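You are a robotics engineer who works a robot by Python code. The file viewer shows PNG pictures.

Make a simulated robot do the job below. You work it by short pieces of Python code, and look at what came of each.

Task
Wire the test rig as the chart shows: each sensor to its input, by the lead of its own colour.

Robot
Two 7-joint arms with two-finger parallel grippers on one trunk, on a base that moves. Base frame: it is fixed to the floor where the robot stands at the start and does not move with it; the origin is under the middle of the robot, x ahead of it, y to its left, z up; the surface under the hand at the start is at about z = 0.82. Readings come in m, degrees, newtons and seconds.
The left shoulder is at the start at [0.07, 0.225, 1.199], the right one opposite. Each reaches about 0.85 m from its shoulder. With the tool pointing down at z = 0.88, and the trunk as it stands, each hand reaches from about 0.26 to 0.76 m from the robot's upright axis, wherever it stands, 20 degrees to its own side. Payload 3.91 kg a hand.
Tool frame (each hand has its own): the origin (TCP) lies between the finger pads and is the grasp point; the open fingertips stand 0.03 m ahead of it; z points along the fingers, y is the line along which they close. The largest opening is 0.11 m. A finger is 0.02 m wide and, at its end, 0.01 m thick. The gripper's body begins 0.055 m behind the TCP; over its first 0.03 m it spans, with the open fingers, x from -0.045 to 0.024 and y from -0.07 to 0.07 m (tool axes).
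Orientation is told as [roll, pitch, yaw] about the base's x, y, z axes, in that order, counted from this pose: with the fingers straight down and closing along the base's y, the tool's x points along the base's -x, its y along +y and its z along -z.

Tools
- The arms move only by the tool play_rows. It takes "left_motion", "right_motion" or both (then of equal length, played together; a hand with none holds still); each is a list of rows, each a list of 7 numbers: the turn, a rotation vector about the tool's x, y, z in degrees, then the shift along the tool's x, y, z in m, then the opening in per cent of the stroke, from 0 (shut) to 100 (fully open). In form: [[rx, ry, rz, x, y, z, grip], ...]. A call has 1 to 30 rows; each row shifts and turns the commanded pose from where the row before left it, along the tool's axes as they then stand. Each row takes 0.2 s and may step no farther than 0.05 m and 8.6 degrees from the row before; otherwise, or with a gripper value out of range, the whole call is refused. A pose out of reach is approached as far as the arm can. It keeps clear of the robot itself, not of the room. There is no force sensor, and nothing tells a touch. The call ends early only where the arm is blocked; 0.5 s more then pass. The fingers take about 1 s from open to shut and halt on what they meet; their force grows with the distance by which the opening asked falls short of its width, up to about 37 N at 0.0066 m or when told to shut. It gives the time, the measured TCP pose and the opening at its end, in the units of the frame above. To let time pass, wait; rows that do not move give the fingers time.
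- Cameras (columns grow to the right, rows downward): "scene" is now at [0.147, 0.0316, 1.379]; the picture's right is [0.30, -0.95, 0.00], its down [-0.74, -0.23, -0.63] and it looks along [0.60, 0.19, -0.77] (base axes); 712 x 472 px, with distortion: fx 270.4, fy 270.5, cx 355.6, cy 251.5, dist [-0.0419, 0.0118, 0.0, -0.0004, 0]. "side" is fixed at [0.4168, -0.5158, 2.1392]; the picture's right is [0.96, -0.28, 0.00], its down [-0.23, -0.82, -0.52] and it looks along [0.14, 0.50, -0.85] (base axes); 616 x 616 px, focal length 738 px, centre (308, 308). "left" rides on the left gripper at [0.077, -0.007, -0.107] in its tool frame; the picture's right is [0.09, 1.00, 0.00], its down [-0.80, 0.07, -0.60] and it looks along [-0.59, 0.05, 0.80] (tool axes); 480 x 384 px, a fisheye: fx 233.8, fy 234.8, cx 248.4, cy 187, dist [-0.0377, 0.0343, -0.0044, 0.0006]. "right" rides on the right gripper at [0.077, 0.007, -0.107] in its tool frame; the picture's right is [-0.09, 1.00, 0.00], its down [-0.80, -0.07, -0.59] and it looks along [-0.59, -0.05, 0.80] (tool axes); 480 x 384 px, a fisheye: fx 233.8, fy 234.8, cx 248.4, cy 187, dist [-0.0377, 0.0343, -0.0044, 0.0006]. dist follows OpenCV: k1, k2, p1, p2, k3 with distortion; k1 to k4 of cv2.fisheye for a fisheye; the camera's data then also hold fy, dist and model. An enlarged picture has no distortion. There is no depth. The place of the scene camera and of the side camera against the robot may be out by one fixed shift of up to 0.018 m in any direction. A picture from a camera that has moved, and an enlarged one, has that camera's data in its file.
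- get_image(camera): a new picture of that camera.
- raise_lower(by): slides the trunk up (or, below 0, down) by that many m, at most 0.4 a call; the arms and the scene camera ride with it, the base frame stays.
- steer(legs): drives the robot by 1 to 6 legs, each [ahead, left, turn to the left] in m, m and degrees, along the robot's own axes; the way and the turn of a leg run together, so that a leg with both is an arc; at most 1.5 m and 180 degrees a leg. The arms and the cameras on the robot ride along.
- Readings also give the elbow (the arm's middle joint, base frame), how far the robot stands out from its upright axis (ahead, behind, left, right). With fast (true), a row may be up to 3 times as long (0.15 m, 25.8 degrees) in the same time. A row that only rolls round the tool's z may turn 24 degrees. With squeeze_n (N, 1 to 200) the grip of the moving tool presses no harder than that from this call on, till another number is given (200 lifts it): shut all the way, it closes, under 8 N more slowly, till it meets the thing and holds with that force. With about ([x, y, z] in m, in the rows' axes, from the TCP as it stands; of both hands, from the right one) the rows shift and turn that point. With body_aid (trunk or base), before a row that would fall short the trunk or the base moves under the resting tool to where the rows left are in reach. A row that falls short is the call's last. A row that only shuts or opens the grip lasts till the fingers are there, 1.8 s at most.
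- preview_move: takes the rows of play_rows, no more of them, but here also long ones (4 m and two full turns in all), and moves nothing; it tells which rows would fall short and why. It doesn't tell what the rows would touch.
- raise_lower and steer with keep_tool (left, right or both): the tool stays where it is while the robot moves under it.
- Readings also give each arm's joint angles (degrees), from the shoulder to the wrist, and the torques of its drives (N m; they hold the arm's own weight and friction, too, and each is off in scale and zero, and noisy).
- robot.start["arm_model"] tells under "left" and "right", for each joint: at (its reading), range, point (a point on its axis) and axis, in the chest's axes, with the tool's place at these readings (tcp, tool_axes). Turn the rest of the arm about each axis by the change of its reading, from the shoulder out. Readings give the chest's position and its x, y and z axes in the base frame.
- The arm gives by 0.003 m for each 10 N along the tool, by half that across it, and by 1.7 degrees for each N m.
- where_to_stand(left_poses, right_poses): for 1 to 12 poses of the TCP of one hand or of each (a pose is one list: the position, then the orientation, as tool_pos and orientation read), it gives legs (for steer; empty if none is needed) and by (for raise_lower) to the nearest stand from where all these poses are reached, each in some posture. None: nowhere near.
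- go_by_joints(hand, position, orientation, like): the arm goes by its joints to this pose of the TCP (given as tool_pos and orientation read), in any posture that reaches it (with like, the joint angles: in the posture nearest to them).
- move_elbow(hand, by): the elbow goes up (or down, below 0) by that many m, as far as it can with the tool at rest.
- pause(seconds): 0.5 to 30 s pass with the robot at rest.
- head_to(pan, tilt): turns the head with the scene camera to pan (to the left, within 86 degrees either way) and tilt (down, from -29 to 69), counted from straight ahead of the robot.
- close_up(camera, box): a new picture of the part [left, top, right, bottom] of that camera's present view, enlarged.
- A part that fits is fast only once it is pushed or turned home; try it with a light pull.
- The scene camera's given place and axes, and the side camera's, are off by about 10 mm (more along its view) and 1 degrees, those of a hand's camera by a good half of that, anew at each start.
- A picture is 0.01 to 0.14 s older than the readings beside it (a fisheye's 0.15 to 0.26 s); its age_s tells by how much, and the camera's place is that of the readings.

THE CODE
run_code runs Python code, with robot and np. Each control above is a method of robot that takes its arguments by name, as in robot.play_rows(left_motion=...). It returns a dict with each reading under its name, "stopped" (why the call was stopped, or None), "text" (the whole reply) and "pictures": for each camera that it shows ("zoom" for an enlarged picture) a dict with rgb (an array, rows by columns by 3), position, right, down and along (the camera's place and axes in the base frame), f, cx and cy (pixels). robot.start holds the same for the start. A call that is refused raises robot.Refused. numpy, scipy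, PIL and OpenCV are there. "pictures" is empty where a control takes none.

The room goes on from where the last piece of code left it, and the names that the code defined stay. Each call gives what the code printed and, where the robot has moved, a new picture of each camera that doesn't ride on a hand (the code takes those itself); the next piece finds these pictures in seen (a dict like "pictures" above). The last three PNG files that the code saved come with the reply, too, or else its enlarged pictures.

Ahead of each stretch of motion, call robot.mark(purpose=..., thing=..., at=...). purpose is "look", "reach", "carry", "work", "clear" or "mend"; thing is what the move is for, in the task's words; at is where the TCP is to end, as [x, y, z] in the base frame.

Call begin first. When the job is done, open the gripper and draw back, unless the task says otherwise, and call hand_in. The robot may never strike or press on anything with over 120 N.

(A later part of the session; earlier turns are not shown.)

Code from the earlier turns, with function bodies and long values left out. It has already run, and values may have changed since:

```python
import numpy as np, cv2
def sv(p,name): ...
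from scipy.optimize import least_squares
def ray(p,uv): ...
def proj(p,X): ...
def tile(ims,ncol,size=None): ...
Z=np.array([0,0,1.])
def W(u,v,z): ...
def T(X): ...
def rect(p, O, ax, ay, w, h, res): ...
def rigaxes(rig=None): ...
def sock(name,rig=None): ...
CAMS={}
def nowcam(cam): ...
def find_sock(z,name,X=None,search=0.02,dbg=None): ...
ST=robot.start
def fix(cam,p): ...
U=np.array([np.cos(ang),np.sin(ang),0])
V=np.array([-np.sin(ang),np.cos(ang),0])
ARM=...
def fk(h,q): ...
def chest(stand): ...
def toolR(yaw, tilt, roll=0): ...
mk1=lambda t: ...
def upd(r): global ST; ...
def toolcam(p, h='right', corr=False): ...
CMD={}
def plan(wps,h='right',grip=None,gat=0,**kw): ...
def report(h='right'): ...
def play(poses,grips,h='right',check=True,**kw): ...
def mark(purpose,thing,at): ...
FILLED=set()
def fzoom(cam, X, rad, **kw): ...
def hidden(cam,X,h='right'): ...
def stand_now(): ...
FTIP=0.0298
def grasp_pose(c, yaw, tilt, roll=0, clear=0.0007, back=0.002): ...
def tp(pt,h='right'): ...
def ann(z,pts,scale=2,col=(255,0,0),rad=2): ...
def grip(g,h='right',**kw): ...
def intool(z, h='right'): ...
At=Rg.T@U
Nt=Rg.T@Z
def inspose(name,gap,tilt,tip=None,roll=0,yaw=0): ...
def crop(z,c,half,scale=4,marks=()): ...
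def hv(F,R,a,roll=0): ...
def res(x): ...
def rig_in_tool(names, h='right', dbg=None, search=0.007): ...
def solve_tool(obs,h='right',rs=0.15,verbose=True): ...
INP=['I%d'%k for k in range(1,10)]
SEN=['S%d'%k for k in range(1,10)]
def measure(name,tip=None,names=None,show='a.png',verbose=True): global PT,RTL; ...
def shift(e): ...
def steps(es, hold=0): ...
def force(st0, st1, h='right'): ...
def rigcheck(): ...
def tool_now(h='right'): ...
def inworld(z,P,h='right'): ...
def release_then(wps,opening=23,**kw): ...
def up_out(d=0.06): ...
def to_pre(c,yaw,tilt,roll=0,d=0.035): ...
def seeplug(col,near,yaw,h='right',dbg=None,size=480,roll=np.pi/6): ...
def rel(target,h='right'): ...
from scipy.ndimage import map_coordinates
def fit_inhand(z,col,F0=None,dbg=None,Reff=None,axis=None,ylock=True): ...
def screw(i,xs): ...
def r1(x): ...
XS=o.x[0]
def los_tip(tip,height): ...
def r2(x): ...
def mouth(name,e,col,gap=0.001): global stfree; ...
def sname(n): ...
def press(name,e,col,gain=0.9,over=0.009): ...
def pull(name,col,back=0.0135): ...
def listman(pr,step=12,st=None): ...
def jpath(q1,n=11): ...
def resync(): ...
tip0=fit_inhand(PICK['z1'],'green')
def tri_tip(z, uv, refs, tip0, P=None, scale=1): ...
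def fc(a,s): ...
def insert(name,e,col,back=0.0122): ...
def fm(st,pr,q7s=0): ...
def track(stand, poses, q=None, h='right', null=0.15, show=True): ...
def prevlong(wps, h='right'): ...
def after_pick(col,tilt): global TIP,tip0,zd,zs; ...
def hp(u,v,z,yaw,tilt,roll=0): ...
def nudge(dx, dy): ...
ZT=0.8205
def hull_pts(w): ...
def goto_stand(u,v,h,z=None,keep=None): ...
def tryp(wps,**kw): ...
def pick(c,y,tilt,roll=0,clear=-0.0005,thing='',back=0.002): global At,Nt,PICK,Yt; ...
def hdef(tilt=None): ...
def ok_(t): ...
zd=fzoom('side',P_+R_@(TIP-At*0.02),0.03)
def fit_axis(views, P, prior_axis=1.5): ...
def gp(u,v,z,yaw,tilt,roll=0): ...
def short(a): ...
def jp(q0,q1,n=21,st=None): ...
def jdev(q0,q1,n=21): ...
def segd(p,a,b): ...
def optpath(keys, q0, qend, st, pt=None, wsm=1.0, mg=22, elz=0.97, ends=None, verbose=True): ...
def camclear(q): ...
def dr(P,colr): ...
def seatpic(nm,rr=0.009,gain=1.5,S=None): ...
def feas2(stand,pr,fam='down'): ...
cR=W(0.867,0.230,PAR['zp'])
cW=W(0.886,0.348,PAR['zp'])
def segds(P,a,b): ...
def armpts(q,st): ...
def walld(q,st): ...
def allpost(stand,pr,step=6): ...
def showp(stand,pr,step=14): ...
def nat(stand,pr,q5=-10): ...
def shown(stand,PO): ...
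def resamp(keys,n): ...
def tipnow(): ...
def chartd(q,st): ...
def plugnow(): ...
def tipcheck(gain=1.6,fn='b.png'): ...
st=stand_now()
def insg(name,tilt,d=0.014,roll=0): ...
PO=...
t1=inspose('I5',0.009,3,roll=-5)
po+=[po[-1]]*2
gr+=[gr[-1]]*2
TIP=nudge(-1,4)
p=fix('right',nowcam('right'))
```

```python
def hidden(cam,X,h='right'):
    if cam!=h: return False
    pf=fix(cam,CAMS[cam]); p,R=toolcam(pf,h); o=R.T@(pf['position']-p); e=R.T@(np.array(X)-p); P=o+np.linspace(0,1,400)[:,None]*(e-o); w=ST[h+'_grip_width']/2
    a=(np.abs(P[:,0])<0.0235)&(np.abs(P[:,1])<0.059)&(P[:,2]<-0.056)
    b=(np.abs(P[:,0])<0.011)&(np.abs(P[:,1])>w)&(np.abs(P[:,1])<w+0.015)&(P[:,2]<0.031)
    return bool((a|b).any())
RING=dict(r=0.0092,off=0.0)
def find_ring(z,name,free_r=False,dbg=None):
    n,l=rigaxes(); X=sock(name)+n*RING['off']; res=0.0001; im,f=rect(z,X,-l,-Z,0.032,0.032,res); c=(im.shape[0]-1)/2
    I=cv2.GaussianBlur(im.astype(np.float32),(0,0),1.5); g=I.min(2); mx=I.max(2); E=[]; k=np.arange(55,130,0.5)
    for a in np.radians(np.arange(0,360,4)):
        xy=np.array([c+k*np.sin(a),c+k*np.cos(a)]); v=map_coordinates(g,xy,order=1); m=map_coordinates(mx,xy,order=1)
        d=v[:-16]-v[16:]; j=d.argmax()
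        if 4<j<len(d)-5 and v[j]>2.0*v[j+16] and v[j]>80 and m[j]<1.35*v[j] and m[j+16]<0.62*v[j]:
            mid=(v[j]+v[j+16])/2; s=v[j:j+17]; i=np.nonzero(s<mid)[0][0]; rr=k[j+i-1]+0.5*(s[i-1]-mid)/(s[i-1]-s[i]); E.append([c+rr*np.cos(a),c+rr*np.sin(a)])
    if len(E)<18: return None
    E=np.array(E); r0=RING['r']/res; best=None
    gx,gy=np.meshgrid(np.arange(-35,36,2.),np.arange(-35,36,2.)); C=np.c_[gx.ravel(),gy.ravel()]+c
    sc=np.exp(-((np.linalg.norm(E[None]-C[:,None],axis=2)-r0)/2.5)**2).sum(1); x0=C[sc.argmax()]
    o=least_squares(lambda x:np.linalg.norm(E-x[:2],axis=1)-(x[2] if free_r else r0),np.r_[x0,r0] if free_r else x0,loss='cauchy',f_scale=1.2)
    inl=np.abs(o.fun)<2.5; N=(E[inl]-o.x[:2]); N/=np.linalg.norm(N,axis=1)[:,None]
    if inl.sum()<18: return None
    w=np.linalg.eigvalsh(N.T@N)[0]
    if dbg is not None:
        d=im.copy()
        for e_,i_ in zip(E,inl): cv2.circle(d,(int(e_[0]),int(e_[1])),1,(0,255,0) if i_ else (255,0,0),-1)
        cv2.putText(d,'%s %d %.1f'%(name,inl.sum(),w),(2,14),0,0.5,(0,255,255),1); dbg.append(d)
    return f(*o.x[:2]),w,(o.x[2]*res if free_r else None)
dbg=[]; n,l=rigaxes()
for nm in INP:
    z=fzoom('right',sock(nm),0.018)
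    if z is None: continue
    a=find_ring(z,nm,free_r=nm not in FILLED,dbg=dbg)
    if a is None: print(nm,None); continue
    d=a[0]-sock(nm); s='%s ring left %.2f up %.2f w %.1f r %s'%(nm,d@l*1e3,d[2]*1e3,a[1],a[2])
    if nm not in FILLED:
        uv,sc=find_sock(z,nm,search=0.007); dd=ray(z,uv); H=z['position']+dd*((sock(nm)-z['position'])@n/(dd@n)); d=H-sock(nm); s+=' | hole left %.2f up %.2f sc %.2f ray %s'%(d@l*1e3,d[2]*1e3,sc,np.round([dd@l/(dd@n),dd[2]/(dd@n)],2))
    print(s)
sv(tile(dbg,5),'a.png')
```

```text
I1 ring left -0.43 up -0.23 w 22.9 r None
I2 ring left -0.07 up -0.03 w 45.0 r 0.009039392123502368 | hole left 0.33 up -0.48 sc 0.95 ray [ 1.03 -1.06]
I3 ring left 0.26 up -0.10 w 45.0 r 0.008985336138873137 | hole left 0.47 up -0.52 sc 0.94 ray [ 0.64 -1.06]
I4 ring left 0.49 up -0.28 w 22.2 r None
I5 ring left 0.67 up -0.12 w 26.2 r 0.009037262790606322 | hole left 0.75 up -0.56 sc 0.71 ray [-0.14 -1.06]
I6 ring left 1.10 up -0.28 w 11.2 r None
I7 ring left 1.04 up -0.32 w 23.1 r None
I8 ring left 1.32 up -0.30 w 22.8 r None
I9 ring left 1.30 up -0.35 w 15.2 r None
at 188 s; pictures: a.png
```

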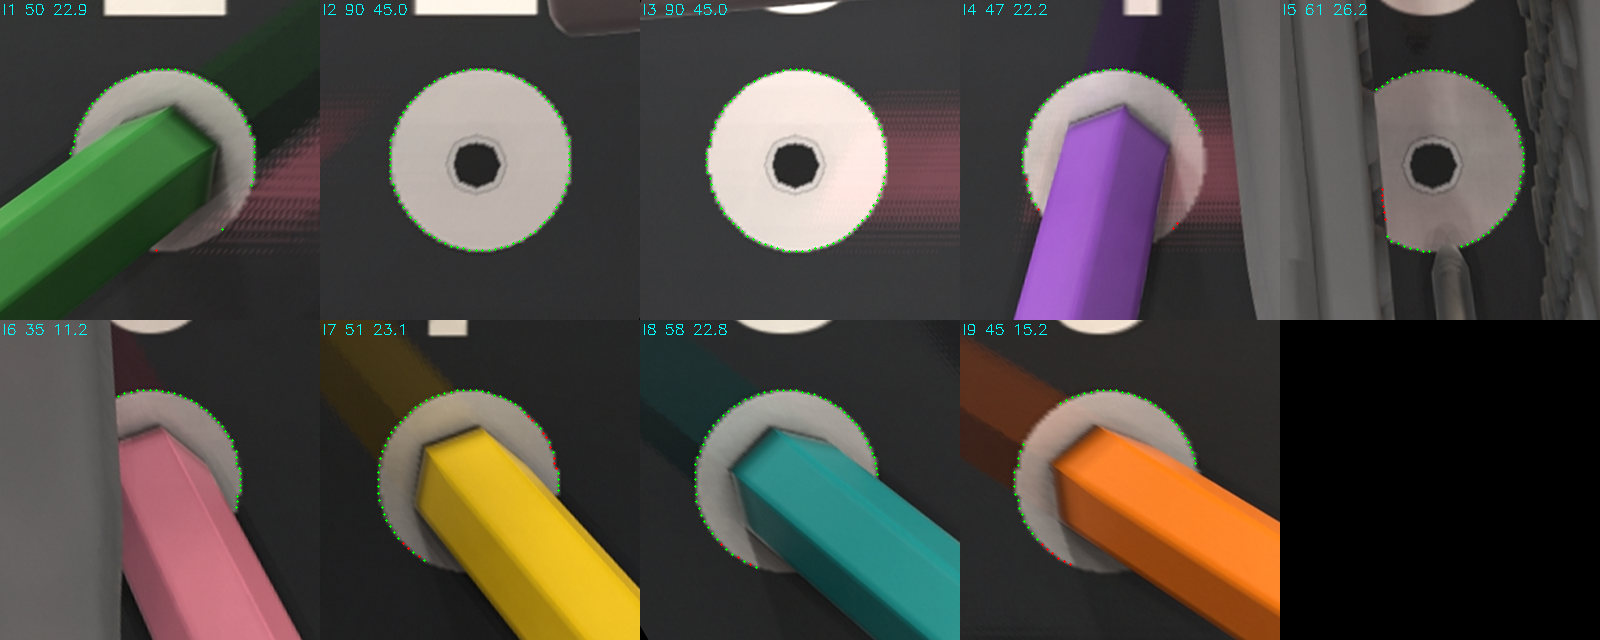

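```python
RING.update(r=0.009,off=0.0004)
sock0=sock
def sock(name):
    if name[0]=='R': return sock0('I'+name[1:])+rigaxes()[0]*RING['off']
    return sock0(name)
def rig_in_tool(names,h='right',dbg=None,search=0.007):
    obs=[]; nowcam(h)
    for nme in names:
        X=sock(nme)
        if hidden(h,X) or (nme[0]=='S' and nme in FILLED): continue
        z=fzoom(h,X,0.018 if nme[0]=='I' else 0.016+search)
        if z is None: continue
        if nme[0]=='I':
            a=find_ring(z,nme,dbg=dbg)
            if a is not None and a[1]>10: obs.append(('R'+nme[1:],ray(intool(z,h),proj(z,a[0]))))
        else:
            dd=[]; uv,sc=find_sock(z,nme,search=search,dbg=dd)
            if sc>0.85:
                obs.append((nme,ray(intool(z,h),uv)))
                if dbg is not None: dbg+=dd
    return obs
e=measure('I5'); tipcheck()
```

```text
seen ['R1', 'R2', 'R3', 'R4', 'R5', 'R6', 'R7', 'R8', 'R9'] res mrad [0.21 0.04 0.23 0.56 0.79 0.16 0.19 0.28 0.17] dp [0.3 0.6 0.2] dr [ 0.   -0.    0.02]
I5 tip-socket (in,left,up) mm [-9.63 -0.01  2.31] axis yaw 0.06 pitch 0.24 seen-cmd [-0.93  0.07  2.01]
at 188 s; pictures: a.png, b.png
```

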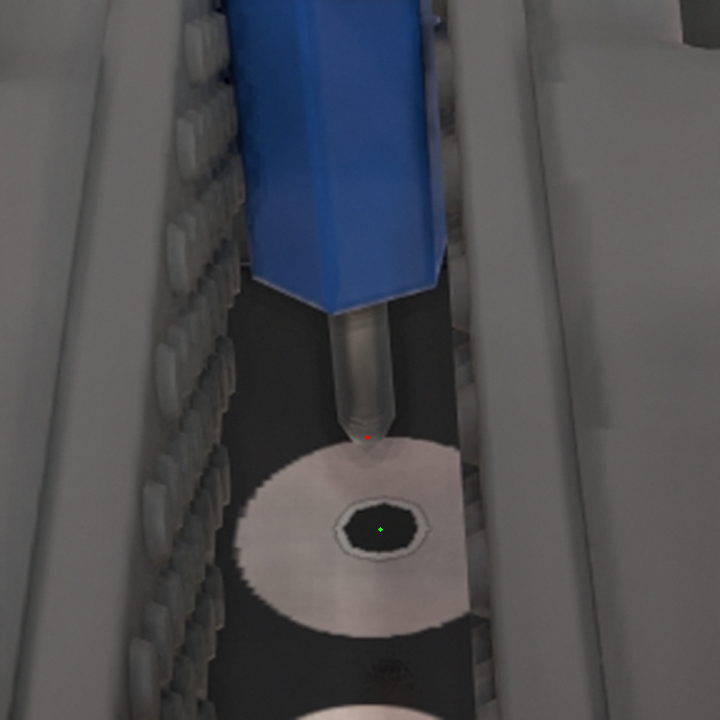

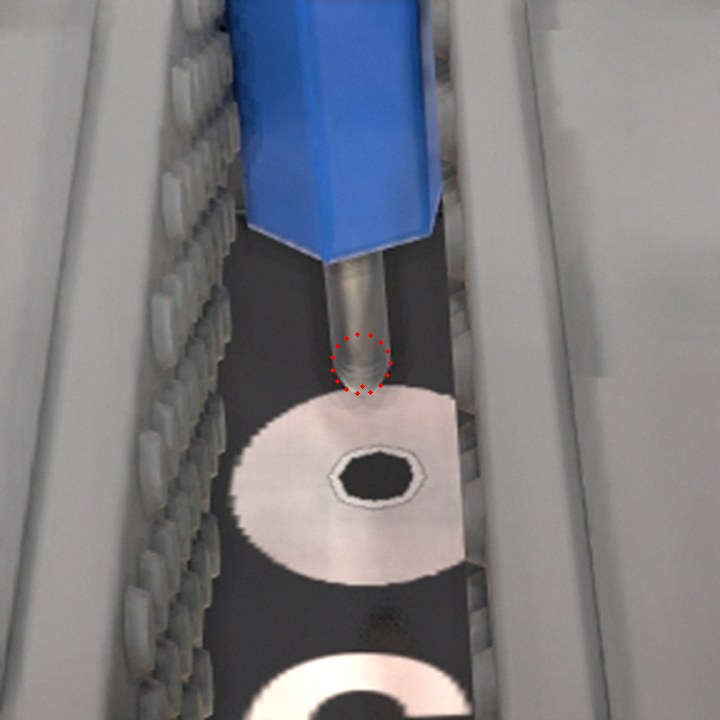

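```python
e,ok=insert('I5',e,'blue')
if ok: FILLED.add('I5')
```

```text
["right joints allow a turn about the tool's z of: [280.0, -210.0]"]
t 189.4 tcp [ 0.7268 -0.2692  0.874 ] grip 0.0106 read-cmd [ 2.  -1.1  0.6] cam-cmd [1.  0.5 1.5] rot [-0.19 -0.29  0.03]
  q [-8.4, 44.7, 97.9, 48.5, -17.4, -87.9, -18.4] el [ 0.41 -0.06  1.06] chest z 1.2597 tq [-2.09, 18.18, 0.75, 8.39, 0.07, 0.15, -0.03]
seen ['R1', 'R2', 'R3', 'R4', 'R5', 'R6', 'R7', 'R8', 'R9'] res mrad [0.14 0.17 0.19 0.19 0.17 0.11 0.13 0.2  0.11] dp [-2.   0.1  0.3] dr [0.01 0.   0.07]
I5 tip-socket (in,left,up) mm [-0.59 -0.26 -0.66] axis yaw 0.12 pitch 0.34 seen-cmd [-0.56 -0.22  1.29]
["right joints allow a turn about the tool's z of: [270.0, -200.0]"]
t 190.4 tcp [ 0.7301 -0.269   0.8746] grip 0.0106 read-cmd [-1.3 -1.2  0.6] cam-cmd [-1.6 -0.4  1.1] rot [-0.06 -0.09  0.04]
  q [-8.5, 45.9, 97.5, 46.6, -16.9, -87.4, -18.4] el [ 0.41 -0.06  1.07] chest z 1.2597 tq [-1.29, 19.43, 0.26, 8.52, 0.12, 0.9, -0.04]
I5 tip-socket (in,left,up) mm [ 2.76 -0.09 -0.2 ] axis yaw 0.13 pitch 0.10 seen-cmd [-3.69 -0.3   1.29]
force [ 3.6 -0.5 -1.2]
["right joints allow a turn about the tool's z of: [250.0, -190.0]"]
t 191.7 tcp [ 0.7402 -0.27    0.875 ] grip 0.0106 read-cmd [-8.2 -2.2  1. ] cam-cmd [-10.   -0.8   1.8] rot [ 0.1   0.83 -0.19]
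  q [-8.7, 50.4, 95.9, 39.1, -15.2, -85.2, -18.6] el [ 0.43 -0.07  1.09] chest z 1.259 tq [1.69, 24.04, 1.0, 12.28, -0.28, 3.28, -0.05]
I5 tip-socket (in,left,up) mm [14.24 -0.16 -0.25] axis yaw -0.06 pitch -0.73 seen-cmd [-8.84 -0.31  1.7 ]
force [15.   0.   0.9]
["right joints allow a turn about the tool's z of: [270.0, -200.0]"]
t 192.8 tcp [ 0.74   -0.2694  0.8755] grip 0.0106 read-cmd [ 3.8 -1.5  1.5] cam-cmd [ 2.4 -0.8  1. ] rot [-0.29 -0.47  0.11]
  q [-8.4, 47.2, 97.0, 44.7, -16.4, -86.1, -18.5] el [ 0.42 -0.07  1.08] chest z 1.2595 tq [-2.26, 16.26, 1.08, 8.13, 0.04, -1.09, -0.07]
I5 tip-socket (in,left,up) mm [14.22 -0.1   0.01] axis yaw 0.14 pitch 0.48 seen-cmd [ 2.8  -0.25  1.28]
force [-5.5  2.3  2.1]
HOLDS
at 193 s; pictures: scene, side, a.png
```

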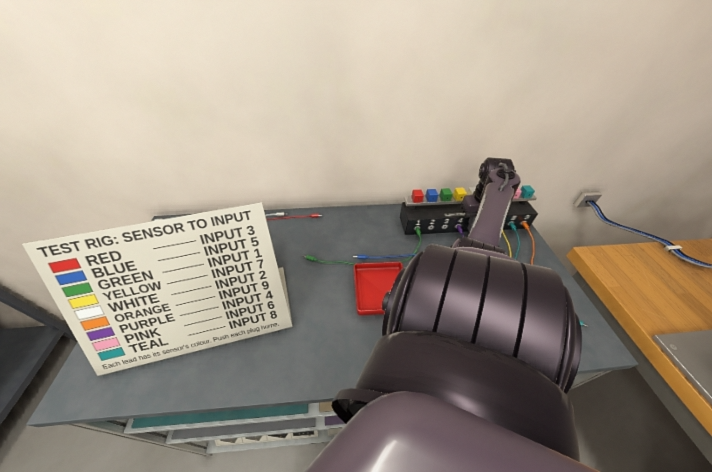

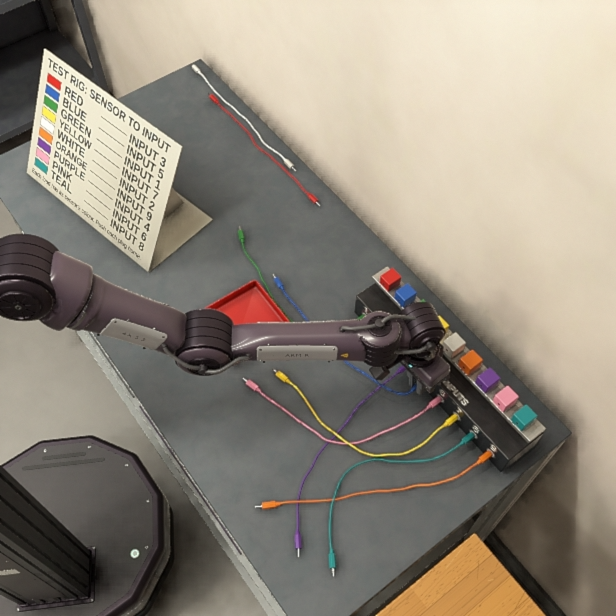

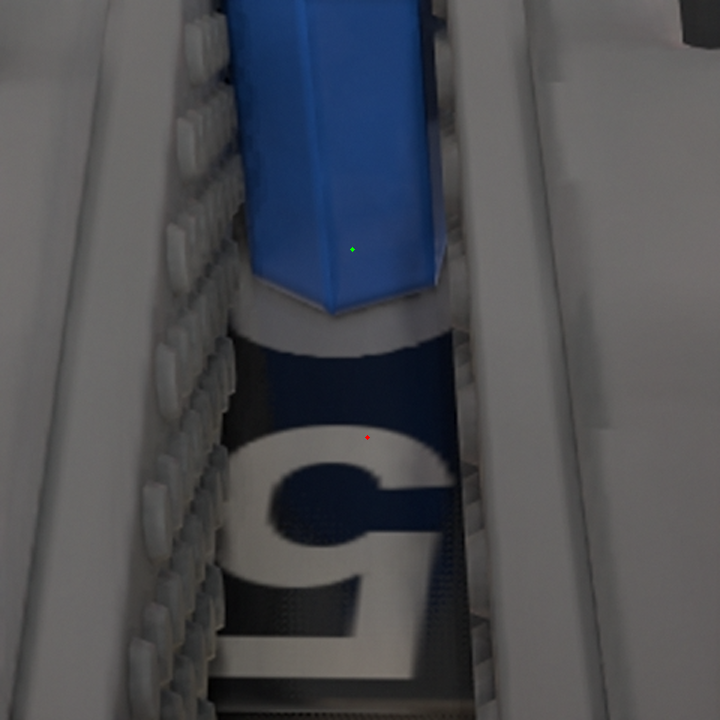

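```python
BOXES=[((0.756,-0.485,0.82),(0.86,-0.055,0.888)),((0.788,-0.48,0.82),(0.83,-0.06,0.948)),((0.48,-0.017,0.82),(0.635,0.125,0.848))]
GP=np.array([[x,y,z] for x,y,z in [(-0.047,0.02,-0.055),(-0.047,-0.02,-0.055),(-0.024,0.058,-0.055),(-0.024,-0.058,-0.055),(0.024,0.058,-0.055),(0.024,-0.058,-0.055),(0.092,0,-0.095),(0.065,0,-0.09),(-0.01,0.022,0.03),(-0.01,-0.022,0.03),(0.01,0.022,0.03),(0.01,-0.022,0.03),(-0.012,0.028,-0.01),(-0.012,-0.028,-0.01)]])
def boxd(P):
    return min(np.linalg.norm(np.maximum(np.maximum(np.array(lo)-P,P-np.array(hi)),0),axis=1).min() for lo,hi in BOXES)
def optpath2(keys,q0,qend,st,pt,mg=14,elz=0.935,cc=0.088,up=-0.3,init=None,verbose=True,rigd=0.015,wall=0.02,chart=0.04,q4min=22):
    c,Rc=chest(st); m=ARM['right']; n=len(keys); K=[W(*k) for k in keys]; q0=np.radians(q0); qe=np.radians(qend)
    def one(q,k):
        x,R,Ps,_=fk('right',q); X=c+Rc@x; R=Rc@R; a=R@At; el=T(c+Rc@Ps[3]); mar=np.degrees(np.minimum(q-m['lo'],m['hi']-q)); qd_=np.degrees(q); G=T(X+GP@R.T)
        return np.r_[(X+R@pt-K[k])/0.004,np.maximum(mg-mar,0)/5,max(up-a[2],0)/0.05,max(R[2,2]-0.1,0)/0.05,max(elz-el[2],0)/0.01,max(q4min-qd_[3],0)/3,
                     max(cc-camclear(q),0)/0.002,max(wall-walld(qd_,st),0)/0.004,max(wall-(0.934-G[:,0].max()),0)/0.004,max(chart-chartd(qd_,st),0)/0.006,max(rigd-boxd(G),0)/0.004,max(0.87-G[:8,2].min(),0)/0.005]
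    def res(x):
        Q=x.reshape(n,7); A=np.r_[q0[None],Q,qe[None]]
        return np.r_[np.concatenate([one(Q[k],k) for k in range(n)]),(np.diff(A,axis=0)*np.array([1,1,1,0.7,1,1,0.7])).ravel()/0.25,np.diff(A,2,axis=0).ravel()/0.25]
    x0=np.array([q0+(qe-q0)*(k+1)/(n+1) for k in range(n)]).ravel() if init is None else np.radians(init).ravel()
    r0=res(x0); L=len(one(q0,0)); S=np.zeros((len(r0),n*7),bool)
    for k in range(n): S[k*L:(k+1)*L,k*7:(k+1)*7]=1
    o_=n*L
    for k in range(n+1):
        for j in range(7):
            for kk in(k-1,k):
                if 0<=kk<n: S[o_+k*7+j,kk*7+j]=1
    o_+=(n+1)*7
    for k in range(n):
        for j in range(7):
            for kk in(k-1,k,k+1):
                if 0<=kk<n: S[o_+k*7+j,kk*7+j]=1
    o=least_squares(res,x0,jac_sparsity=S,max_nfev=120); Q=o.x.reshape(n,7); wps=[]
    for q in Q:
        x,R,Ps,_=fk('right',q); X=c+Rc@x; R=Rc@R; wps.append((X,R))
        if verbose: print(T(X+R@pt).round(3),np.degrees(q).round(0),'plug',T(R@At).round(2),'fing',T(R[:,2]).round(2),'elz %.2f cam %.3f'%(T(c+Rc@Ps[3])[2],camclear(q)))
    return wps,Q
def checkpath(po,name=''):
    G=[T(p+GP@R.T) for p,R in po]; d=[boxd(g) for g in G]; w=[0.934-g[:,0].max() for g in G]
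    print(name,'rows',len(po),'rig/tray gap',np.round(np.array(d)*1000).astype(int),'wall min %.3f'%min(w),'low %.3f'%min(g[:,2].min() for g in G))
st=stand_now(); FT=np.array([0,0,0.03])
gR,preR=to_pre(cR,-90,8,13); print(nat(st,preR[1],0),nat(st,gR,0))
p0,R0=CMD['right']; out=(p0+Z*0.025-U*0.012,R0)
keys=resamp([T(out[0]+R0@FT),(0.722,-0.22,0.895),(0.725,-0.1,0.905),(0.77,0.03,0.905),(0.835,0.15,0.895),T(preR[1][0]+preR[1][1]@FT)+[0,0,0.01]],10)
wps,Q=optpath2(keys,ST['right_joint angles'],nat(st,preR[1],0)[2],st,FT)
path=[out]+wps+[preR[1]]; print(short(prevlong(path+[gR]))); checkpath(plan(path)[0])
```

```text
(np.float64(27.68655322435034), np.float64(0.07457106687649856), array([ 41,  35,  18,  40,   2, -82, 113]), array([0.48, 0.13, 1.09]), np.float64(0.031986027646267144), np.float64(0.11334246050457181)) (np.float64(15.206817109307266), np.float64(0.0769819603694675), array([ 45,  36,  15,  27,   2, -73, 113]), array([0.49, 0.14, 1.11]), np.float64(0.0242084834502301), np.float64(0.11334246050457175))
[ 0.725 -0.228  0.89 ] [ -7.  25.  91.  85. -19. -85. -14.] plug [0.97 0.1  0.24] fing [ 0.3  -0.27 -0.91] elz 1.00 cam 0.087
[ 0.723 -0.178  0.899] [ -6.  17.  86.  96. -18. -83.  -4.] plug [0.93 0.01 0.36] fing [ 0.4  -0.27 -0.88] elz 0.98 cam 0.089
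[ 0.724 -0.128  0.903] [ -4.  14.  81. 100. -16. -85.   8.] plug [ 0.9  -0.15  0.4 ] fing [ 0.41 -0.24 -0.88] elz 0.97 cam 0.088
[ 0.732 -0.08   0.905] [ -2.  15.  75. 101. -14. -90.  21.] plug [ 0.86 -0.33  0.38] fing [ 0.39 -0.2  -0.9 ] elz 0.97 cam 0.088
[ 0.748 -0.033  0.905] [  1.  18.  69.  98. -11. -93.  34.] plug [ 0.8  -0.5   0.33] fing [ 0.35 -0.15 -0.93] elz 0.98 cam 0.092
[0.764 0.014 0.905] [  5.  21.  62.  93.  -9. -96.  47.] plug [ 0.72 -0.65  0.25] fing [ 0.3  -0.12 -0.95] elz 0.99 cam 0.098
[0.785 0.058 0.903] [ 10.  25.  55.  85.  -7. -97.  60.] plug [ 0.6  -0.78  0.18] fing [ 0.25 -0.1  -0.96] elz 1.00 cam 0.105
[0.809 0.102 0.899] [ 16.  30.  47.  76.  -4. -97.  74.] plug [ 0.46 -0.88  0.14] fing [ 0.22 -0.1  -0.97] elz 1.02 cam 0.111
[0.832 0.145 0.895] [ 24.  33.  38.  65.  -2. -94.  87.] plug [ 0.3  -0.95  0.11] fing [ 0.2  -0.11 -0.97] elz 1.04 cam 0.113
[0.847 0.191 0.883] [ 32.  35.  28.  53.   0. -90. 100.] plug [ 0.13 -0.99  0.1 ] fing [ 0.19 -0.12 -0.97] elz 1.07 cam 0.113
OK
 rows 20 rig/tray gap [ 14  20  21  22  23  24  23  22  22  23  35  63  91 115 143 171 183 188 193 197] wall min 0.036 low 0.853
at 193 s; pictures: scene, side
```

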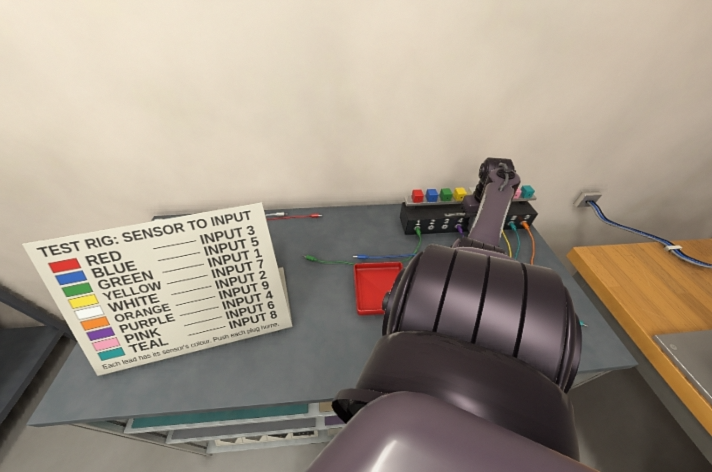

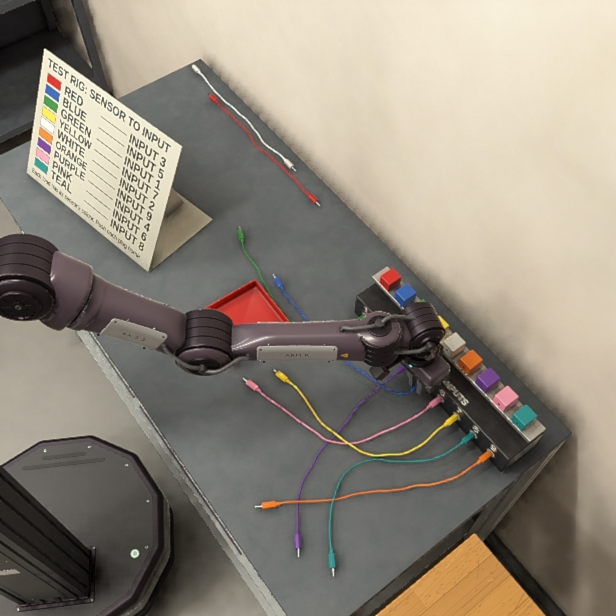

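```python
po,gr=plan(path,rad=0.02,grip=23)
print([((T(p+R@FT)-T(p0+R0@FT))*1000).round(0) for p,R in po[:4]])
d0=T(po[0][0]+po[0][1]@FT)-T(p0+R0@FT); assert abs(d0[1])<0.002
mark('clear','blue plug in input 5',out[0]); grip(23)
mark('reach','red lead',gR[0]); play(po,gr)
dbg=[]; c,y=seeplug('red',cR,-90,dbg=dbg); sv(tile(dbg,1),'a.png'); print('chart',chartd(ST['right_joint angles'],stand_now()),'wall',walld(ST['right_joint angles'],stand_now()))
```

```text
[array([-6.,  0., 12.]), array([-12.,   8.,  27.]), array([-13.,  21.,  35.]), array([-13.,  38.,  43.])]
t 194.5 tcp [ 0.7357 -0.2702  0.8752] grip 0.0257 read-cmd [-0.5 -2.4  1.2] cam-cmd [-2.3 -0.9  2.8] rot [ 0.22 -0.05  0.01]
  q [-8.4, 47.4, 97.4, 44.4, -16.5, -86.8, -18.7] el [ 0.42 -0.07  1.08] chest z 1.2592 tq [-1.06, 18.54, 0.62, 8.23, 0.0, 0.05, 0.04]
["right joints allow a turn about the tool's z of: [110.0, -340.0]"]
t 199.2 tcp [0.8488 0.2402 0.8894] grip 0.0257 read-cmd [-4.  -0.8  1.5] cam-cmd [-2.6  2.3  0. ] rot [ 0.18 -0.29  0.19]
  q [45.0, 31.8, 19.4, 36.4, 30.9, -78.5, 84.1] el [0.47 0.16 1.1 ] chest z 1.2589 tq [14.24, 7.76, 0.06, 8.52, 0.17, 0.22, -0.06]
plug [0.8691 0.2309 0.8263] yaw -89.6 fit 0.21 off [2.1 0.9 0. ]
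chart 0.043393828784122686 wall 0.033793858721812196
at 199 s; pictures: scene, side, a.png
```

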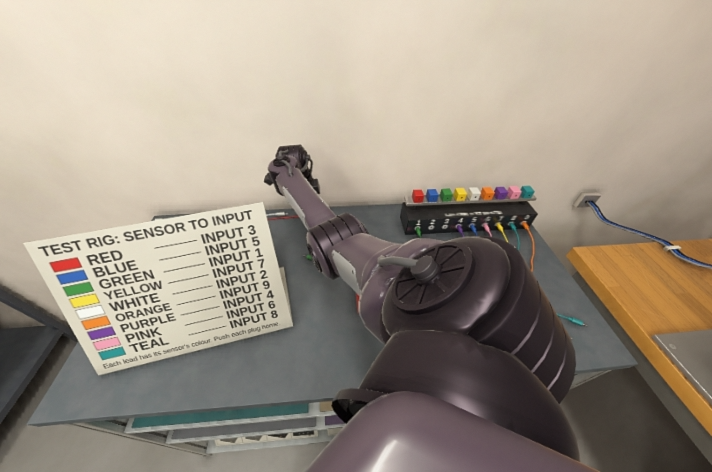

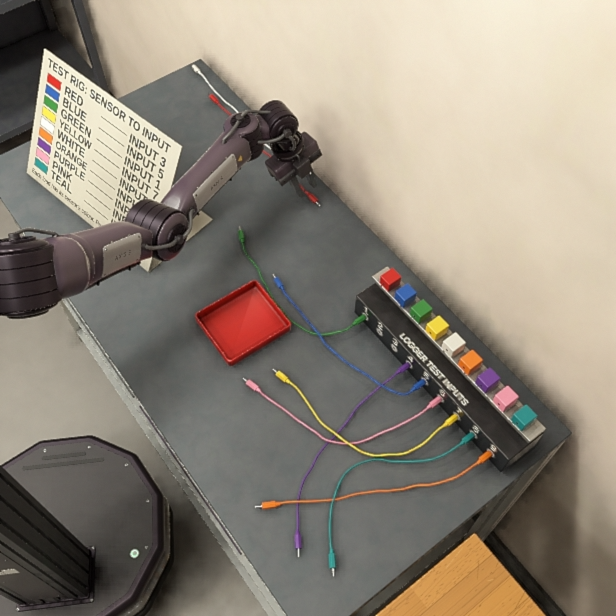

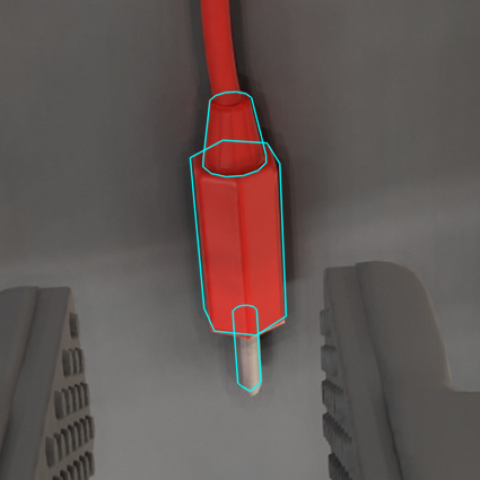

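```python
g=grasp_pose(c,y,8,13,clear=-0.001); print(tryp([rel(g)]),nat(stand_now(),rel(g),30))
pick(c,y,8,13,clear=-0.001,thing='red lead'); print('chart',chartd(ST['right_joint angles'],stand_now())); after_pick('red',8); print(PICK['w'],TIP,(TIP-[0,0,FTIP])@Nt)
```

```text
(3, 'every row is in reach') None
["right joints allow a turn about the tool's z of: [80.0, -310.0]"]
t 200.4 tcp [0.8637 0.2356 0.8553] grip 0.0256 read-cmd [-2.5 -0.7  3. ] cam-cmd [-2.1  2.1  2.1] rot [ 0.14 -0.34 -0.01]
  q [54.1, 35.1, 18.0, 16.5, 21.2, -67.1, 92.0] el [0.49 0.17 1.13] chest z 1.26 tq [14.25, 7.87, 0.21, 7.88, 0.16, 0.28, -0.03]
t 202.2 tcp [0.8659 0.2369 0.8555] grip 0.0101 read-cmd [-0.3  0.6  3.2] cam-cmd [-0.8  1.9  3.3] rot [ 0.17 -0.32 -0.02]
  q [54.1, 35.1, 18.1, 16.5, 21.2, -67.0, 91.9] el [0.49 0.17 1.13] chest z 1.2596 tq [13.75, 6.86, -0.25, 8.06, 0.34, -0.07, -0.03]
chart 0.05483425890933701
in hand: ahead 39.32 side -0.90 height -12.63 roll -196 rms 0.018
ahead 0.027741828280121388
0.0101 [-0.0274 -0.0003  0.0341] -0.00047961583439465777
at 202 s; pictures: scene, side, a.png, b.png
```

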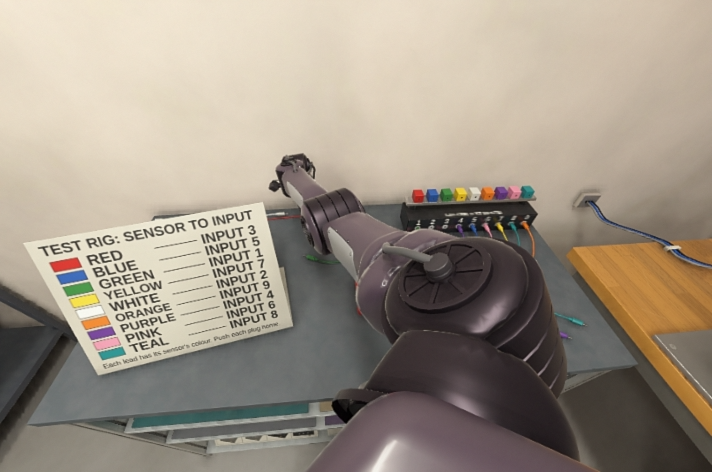

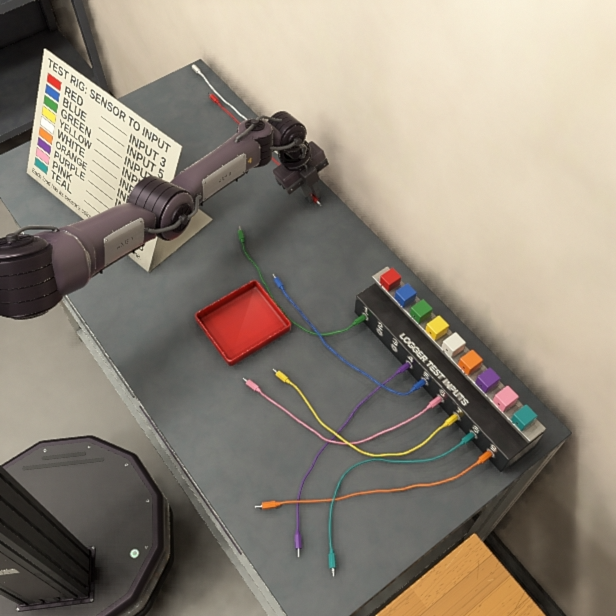

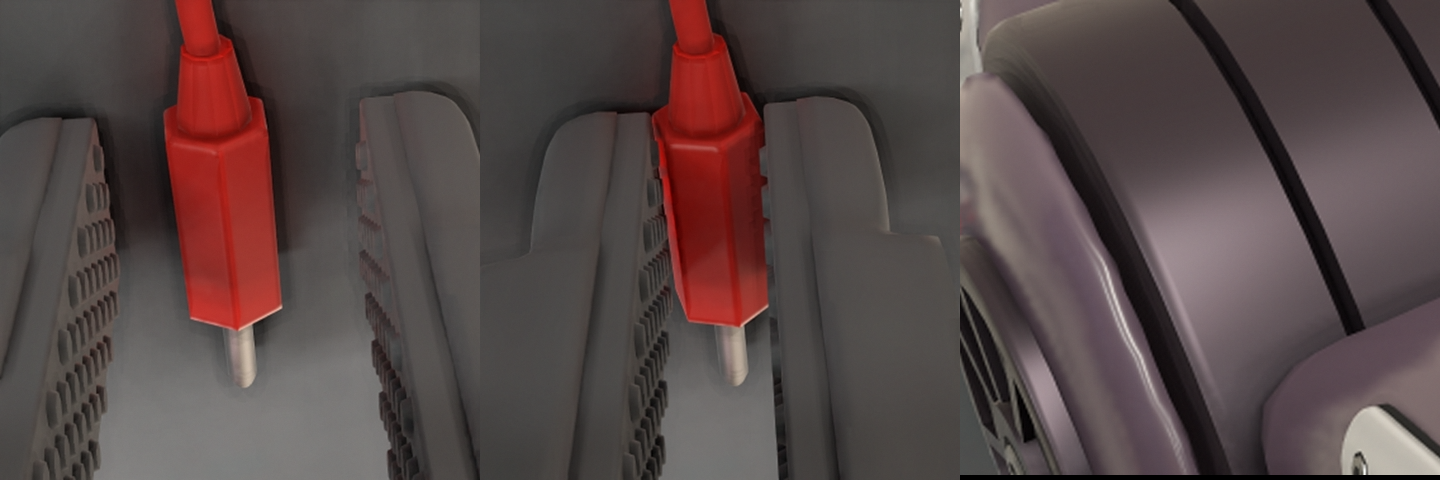

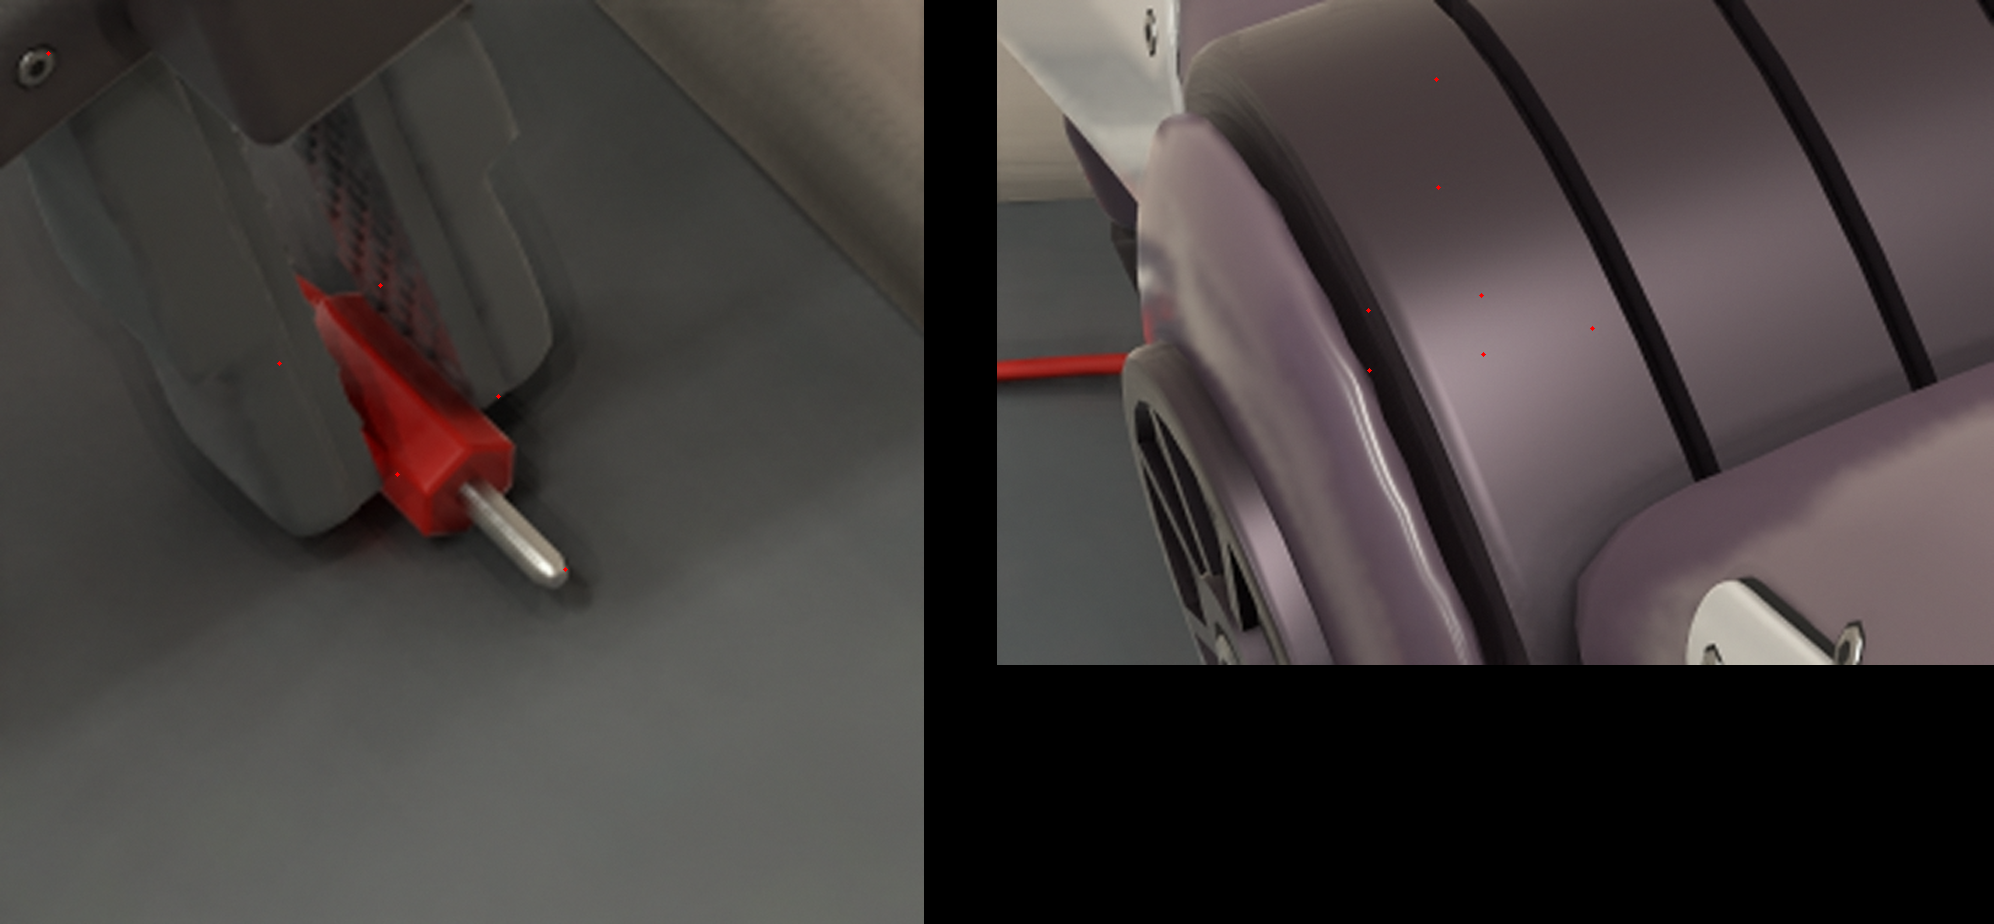

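```python
P_,R_=PICK['P']; i=int(np.argmin([np.linalg.norm((proj(zd,P_+R_@screw(i,XS))+.5)*1.5-[36,66]) for i in range(4)]))
tt=tri_tip(zd,(561,579),[(screw(i,XS),(36,66))],tip0,scale=1.5); print(tt,TIP)
print('fingertip z',(P_+R_@FT)[2]-ZT, [round(((P_+R_@fc(a,s))[2]-ZT)*1e3,1) for a in(-1,1) for s in(-1,1)])
nowcam('side'); z=fzoom('side',P_+R_@(TIP-At*0.024),0.018); z['rgb']=np.clip(z['rgb'].astype(float)*2.0,0,255).astype(np.uint8); sv(ann(z,[],1.5),'a.png')
z=fzoom('right',tp([0.004,0,0.032]),0.012); z['rgb']=np.clip(z['rgb'].astype(float)*1.6,0,255).astype(np.uint8); sv(ann(z,[],2),'b.png')
```

```text
height -0.65 ahead 27.91 shift [-6.  7.] res [-2.3  1.4  2.3 -1.4]
[-0.0275 -0.0003  0.0343] [-0.0274 -0.0003  0.0341]
fingertip z 0.006074263785367906 [np.float64(6.4), np.float64(9.2), np.float64(3.8), np.float64(6.5)]
at 202 s; pictures: a.png, b.png
```

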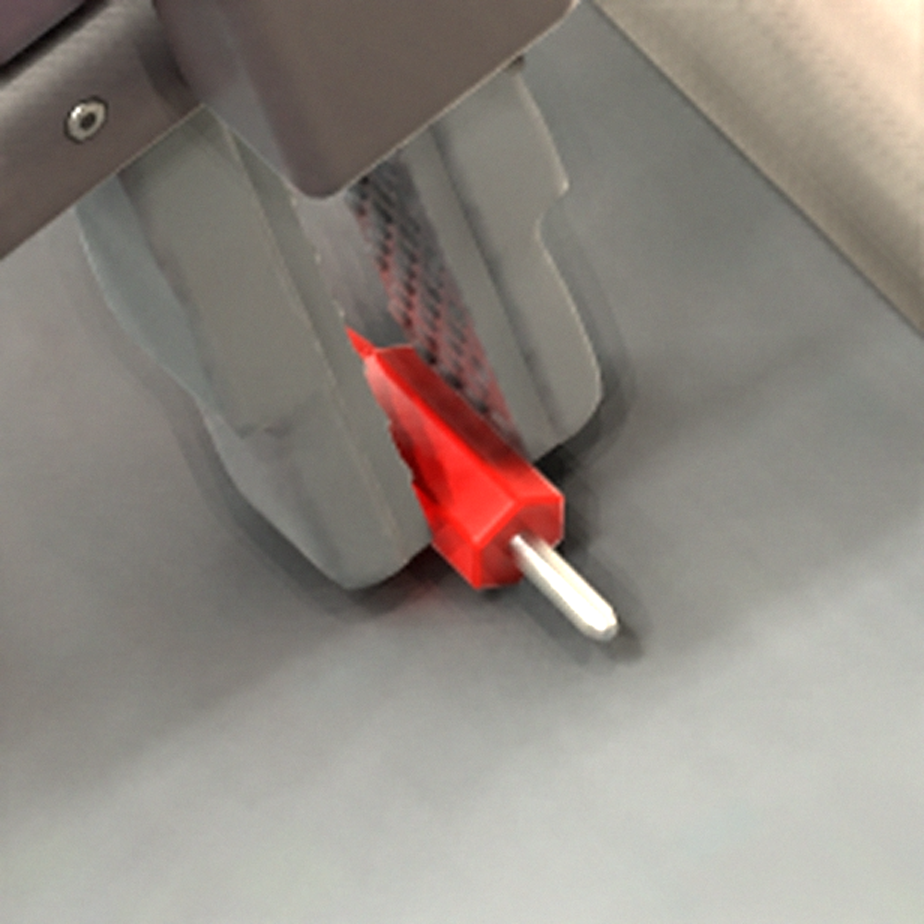

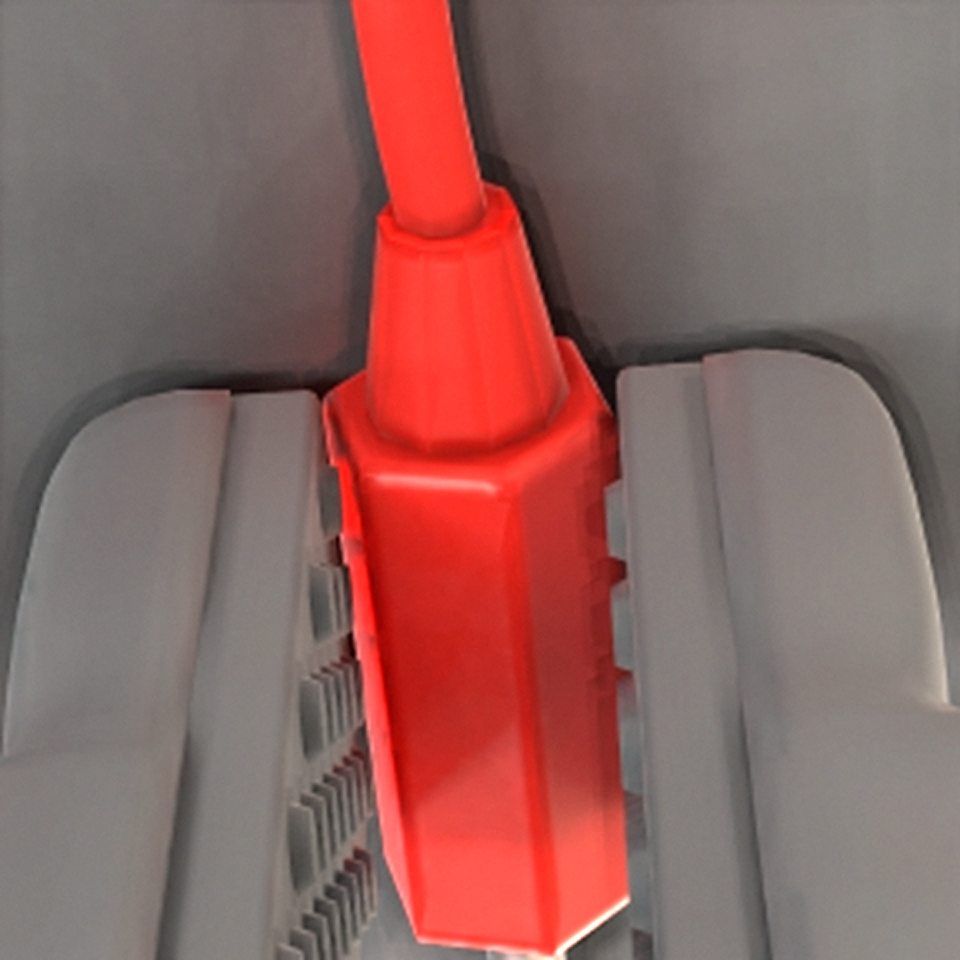

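```python
TIP=(tt+TIP)/2; st=stand_now()
for roll in (0,-12,-20,-28):
    o=[]
    for q5 in(-10,-25):
        a=nat(st,inspose('I3',0.009,8,roll=roll),q5); o.append('m%.0f cam %.3f %s'%(a[0],a[5],a[2]))
    print(roll,o)
t1=inspose('I3',0.009,8,roll=-20); PC=TIP-At*0.026
keys=resamp([plugnow(),(0.855,0.18,0.85),(0.80,0.08,0.88),(0.745,-0.03,0.91),(0.715,-0.12,0.90),(0.705,-0.172,0.868),T(t1[0]+t1[1]@PC)],10)
wps,Q=optpath2(keys,ST['right_joint angles'],nat(st,t1,-18)[2],st,PC,up=-0.05,cc=0.087,q4min=16)
p0,R0=CMD['right']; path=[(p0+Z*0.012-V*0.006-U*0.002,R0)]+wps+[(t1[0]-U*0.008+Z*0.003,t1[1]),t1]
print(short(prevlong(path+[(t1[0]+U*0.032,t1[1])]))); po,gr=plan(path,v=0.034,rad=0.03); checkpath(po)
```

```text
0 ['m19 cam 0.076 [  4  30  93  73 -10 -96 -23]', 'm19 cam 0.073 [  4  31  96  72 -25 -96 -11]']
-12 ['m23 cam 0.079 [ -4  26  82  79  -8 -92 -15]', 'm23 cam 0.078 [ -5  27  85  77 -23 -92  -3]']
-20 ['m25 cam 0.080 [-11  26  75  81  -8 -90  -7]', 'm26 cam 0.083 [-12  27  78  79 -27 -89   9]']
-28 ['m26 cam 0.083 [-18  27  67  82 -12 -89   5]', 'm27 cam 0.088 [-19  28  69  81 -26 -88  17]']
[0.86  0.193 0.843] [ 45.  36.  25.  31.  19. -79.  86.] plug [ 0.05 -1.   -0.03] fing [ 0.13 -0.1  -0.99] elz 1.10 cam 0.113
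[0.842 0.156 0.857] [ 35.  36.  32.  44.  16. -89.  81.] plug [ 0.12 -0.99 -0.05] fing [ 0.08 -0.08 -0.99] elz 1.08 cam 0.113
[0.821 0.118 0.869] [ 26.  35.  39.  57.  13. -96.  75.] plug [ 0.21 -0.98 -0.05] fing [ 0.07 -0.08 -0.99] elz 1.05 cam 0.111
[0.8   0.081 0.88 ] [  18.   32.   46.   68.    9. -100.   69.] plug [ 0.32 -0.95 -0.02] fing [ 0.09 -0.09 -0.99] elz 1.03 cam 0.108
[0.781 0.042 0.89 ] [  11.   29.   52.   78.    6. -101.   63.] plug [ 0.42 -0.91  0.03] fing [ 0.14 -0.12 -0.98] elz 1.01 cam 0.104
[0.762 0.004 0.901] [   4.   26.   58.   87.    2. -101.   57.] plug [ 0.52 -0.85  0.1 ] fing [ 0.19 -0.16 -0.97] elz 1.00 cam 0.101
[ 0.743 -0.035  0.909] [  -1.   23.   63.   94.   -2. -100.   50.] plug [ 0.61 -0.77  0.18] fing [ 0.23 -0.21 -0.95] elz 0.99 cam 0.097
[ 0.729 -0.077  0.905] [ -6.  21.  67.  97.  -6. -97.  43.] plug [ 0.71 -0.66  0.24] fing [ 0.26 -0.27 -0.93] elz 0.99 cam 0.094
[ 0.715 -0.119  0.9  ] [-10.  19.  72.  98. -10. -94.  34.] plug [ 0.81 -0.52  0.27] fing [ 0.27 -0.32 -0.91] elz 0.99 cam 0.091
[ 0.709 -0.156  0.877] [-12.  20.  75.  93. -14. -91.  21.] plug [ 0.93 -0.31  0.2 ] fing [ 0.23 -0.35 -0.91] elz 0.99 cam 0.086
OK
 rows 20 rig/tray gap [192 185 175 168 139 112  88  70  45  31  24  21  23  26  30  32  33  34  33  27] wall min 0.024 low 0.826
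at 202 s; pictures: scene, side
```

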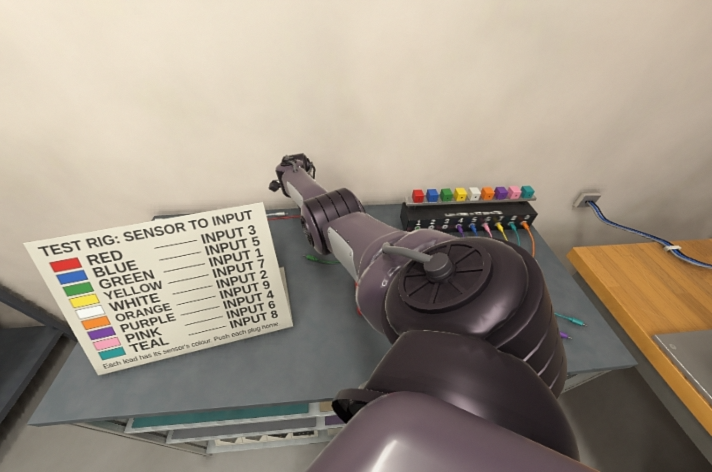

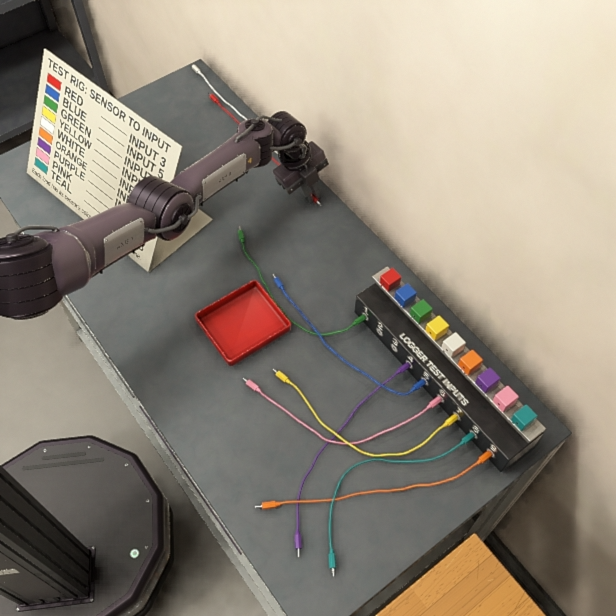

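```python
mark('carry','red lead to input 3',t1[0])
po+=[po[-1]]*2; gr+=[gr[-1]]*2
play(po[:3],gr[:3]); nowcam('right'); z1=fzoom('right',tp([-0.008,0,0.032]),0.026); tipn=fit_inhand(z1,'red'); dpx=proj(intool(z1),tipn)-proj(intool(z1),tip0); print('tip shift px',dpx,ST['right_grip_width'])
sv(tile([PICK['z1'],z1],2),'c.png')
if np.linalg.norm(dpx)<8 and ST['right_grip_width']>0.0095:
    r=play(po[3:],gr[3:]); print(camclear(np.radians(ST['right_joint angles'])))
    if not r['stopped']: stfree=ST; e=measure('I3'); tipcheck()
```

```text
["right joints allow a turn about the tool's z of: [120.0, -320.0]"]
t 203.3 tcp [0.8469 0.1805 0.8812] grip 0.0107 read-cmd [-1.7 -1.   2. ] cam-cmd [-2.8  2.2  1.2] rot [ 0.08 -0.34 -0.08]
  q [41.2, 35.2, 28.6, 37.7, 28.5, -83.6, 73.7] el [0.47 0.14 1.09] chest z 1.2596 tq [13.35, 11.21, -0.55, 8.37, 0.08, 0.22, 0.07]
in hand: ahead 46.24 side -0.66 height -20.29 roll -15 rms 0.023
tip shift px [ 4.1099 -2.1041] 0.0107
["right joints allow a turn about the tool's z of: [360.0, -270.0]"]
t 208.1 tcp [ 0.7133 -0.1708  0.8801] grip 0.0107 read-cmd [-2.  -0.9  1.5] cam-cmd [-1.1  0.2 -0.1] rot [ 0.2  -0.26  0.09]
  q [-10.7, 25.6, 75.0, 80.7, -5.0, -89.6, -10.5] el [ 0.34 -0.04  1.  ] chest z 1.2595 tq [-0.01, 13.45, 3.08, 8.88, 0.34, 0.16, 0.0]
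0.0810340265685607
seen ['R2', 'R3', 'R4', 'R5', 'R6', 'R7', 'R8', 'S8', 'S9'] res mrad [0.41 0.56 0.13 0.35 0.13 0.09 0.05 0.14 0.14] dp [-1.  -0.1  0.4] dr [0.12 0.02 0.04]
I3 tip-socket (in,left,up) mm [-11.42  -0.3    1.15] axis yaw 0.13 pitch 0.20 seen-cmd [-2.54 -0.5   1.09]
at 208 s; pictures: scene, side, c.png, a.png, b.png
```

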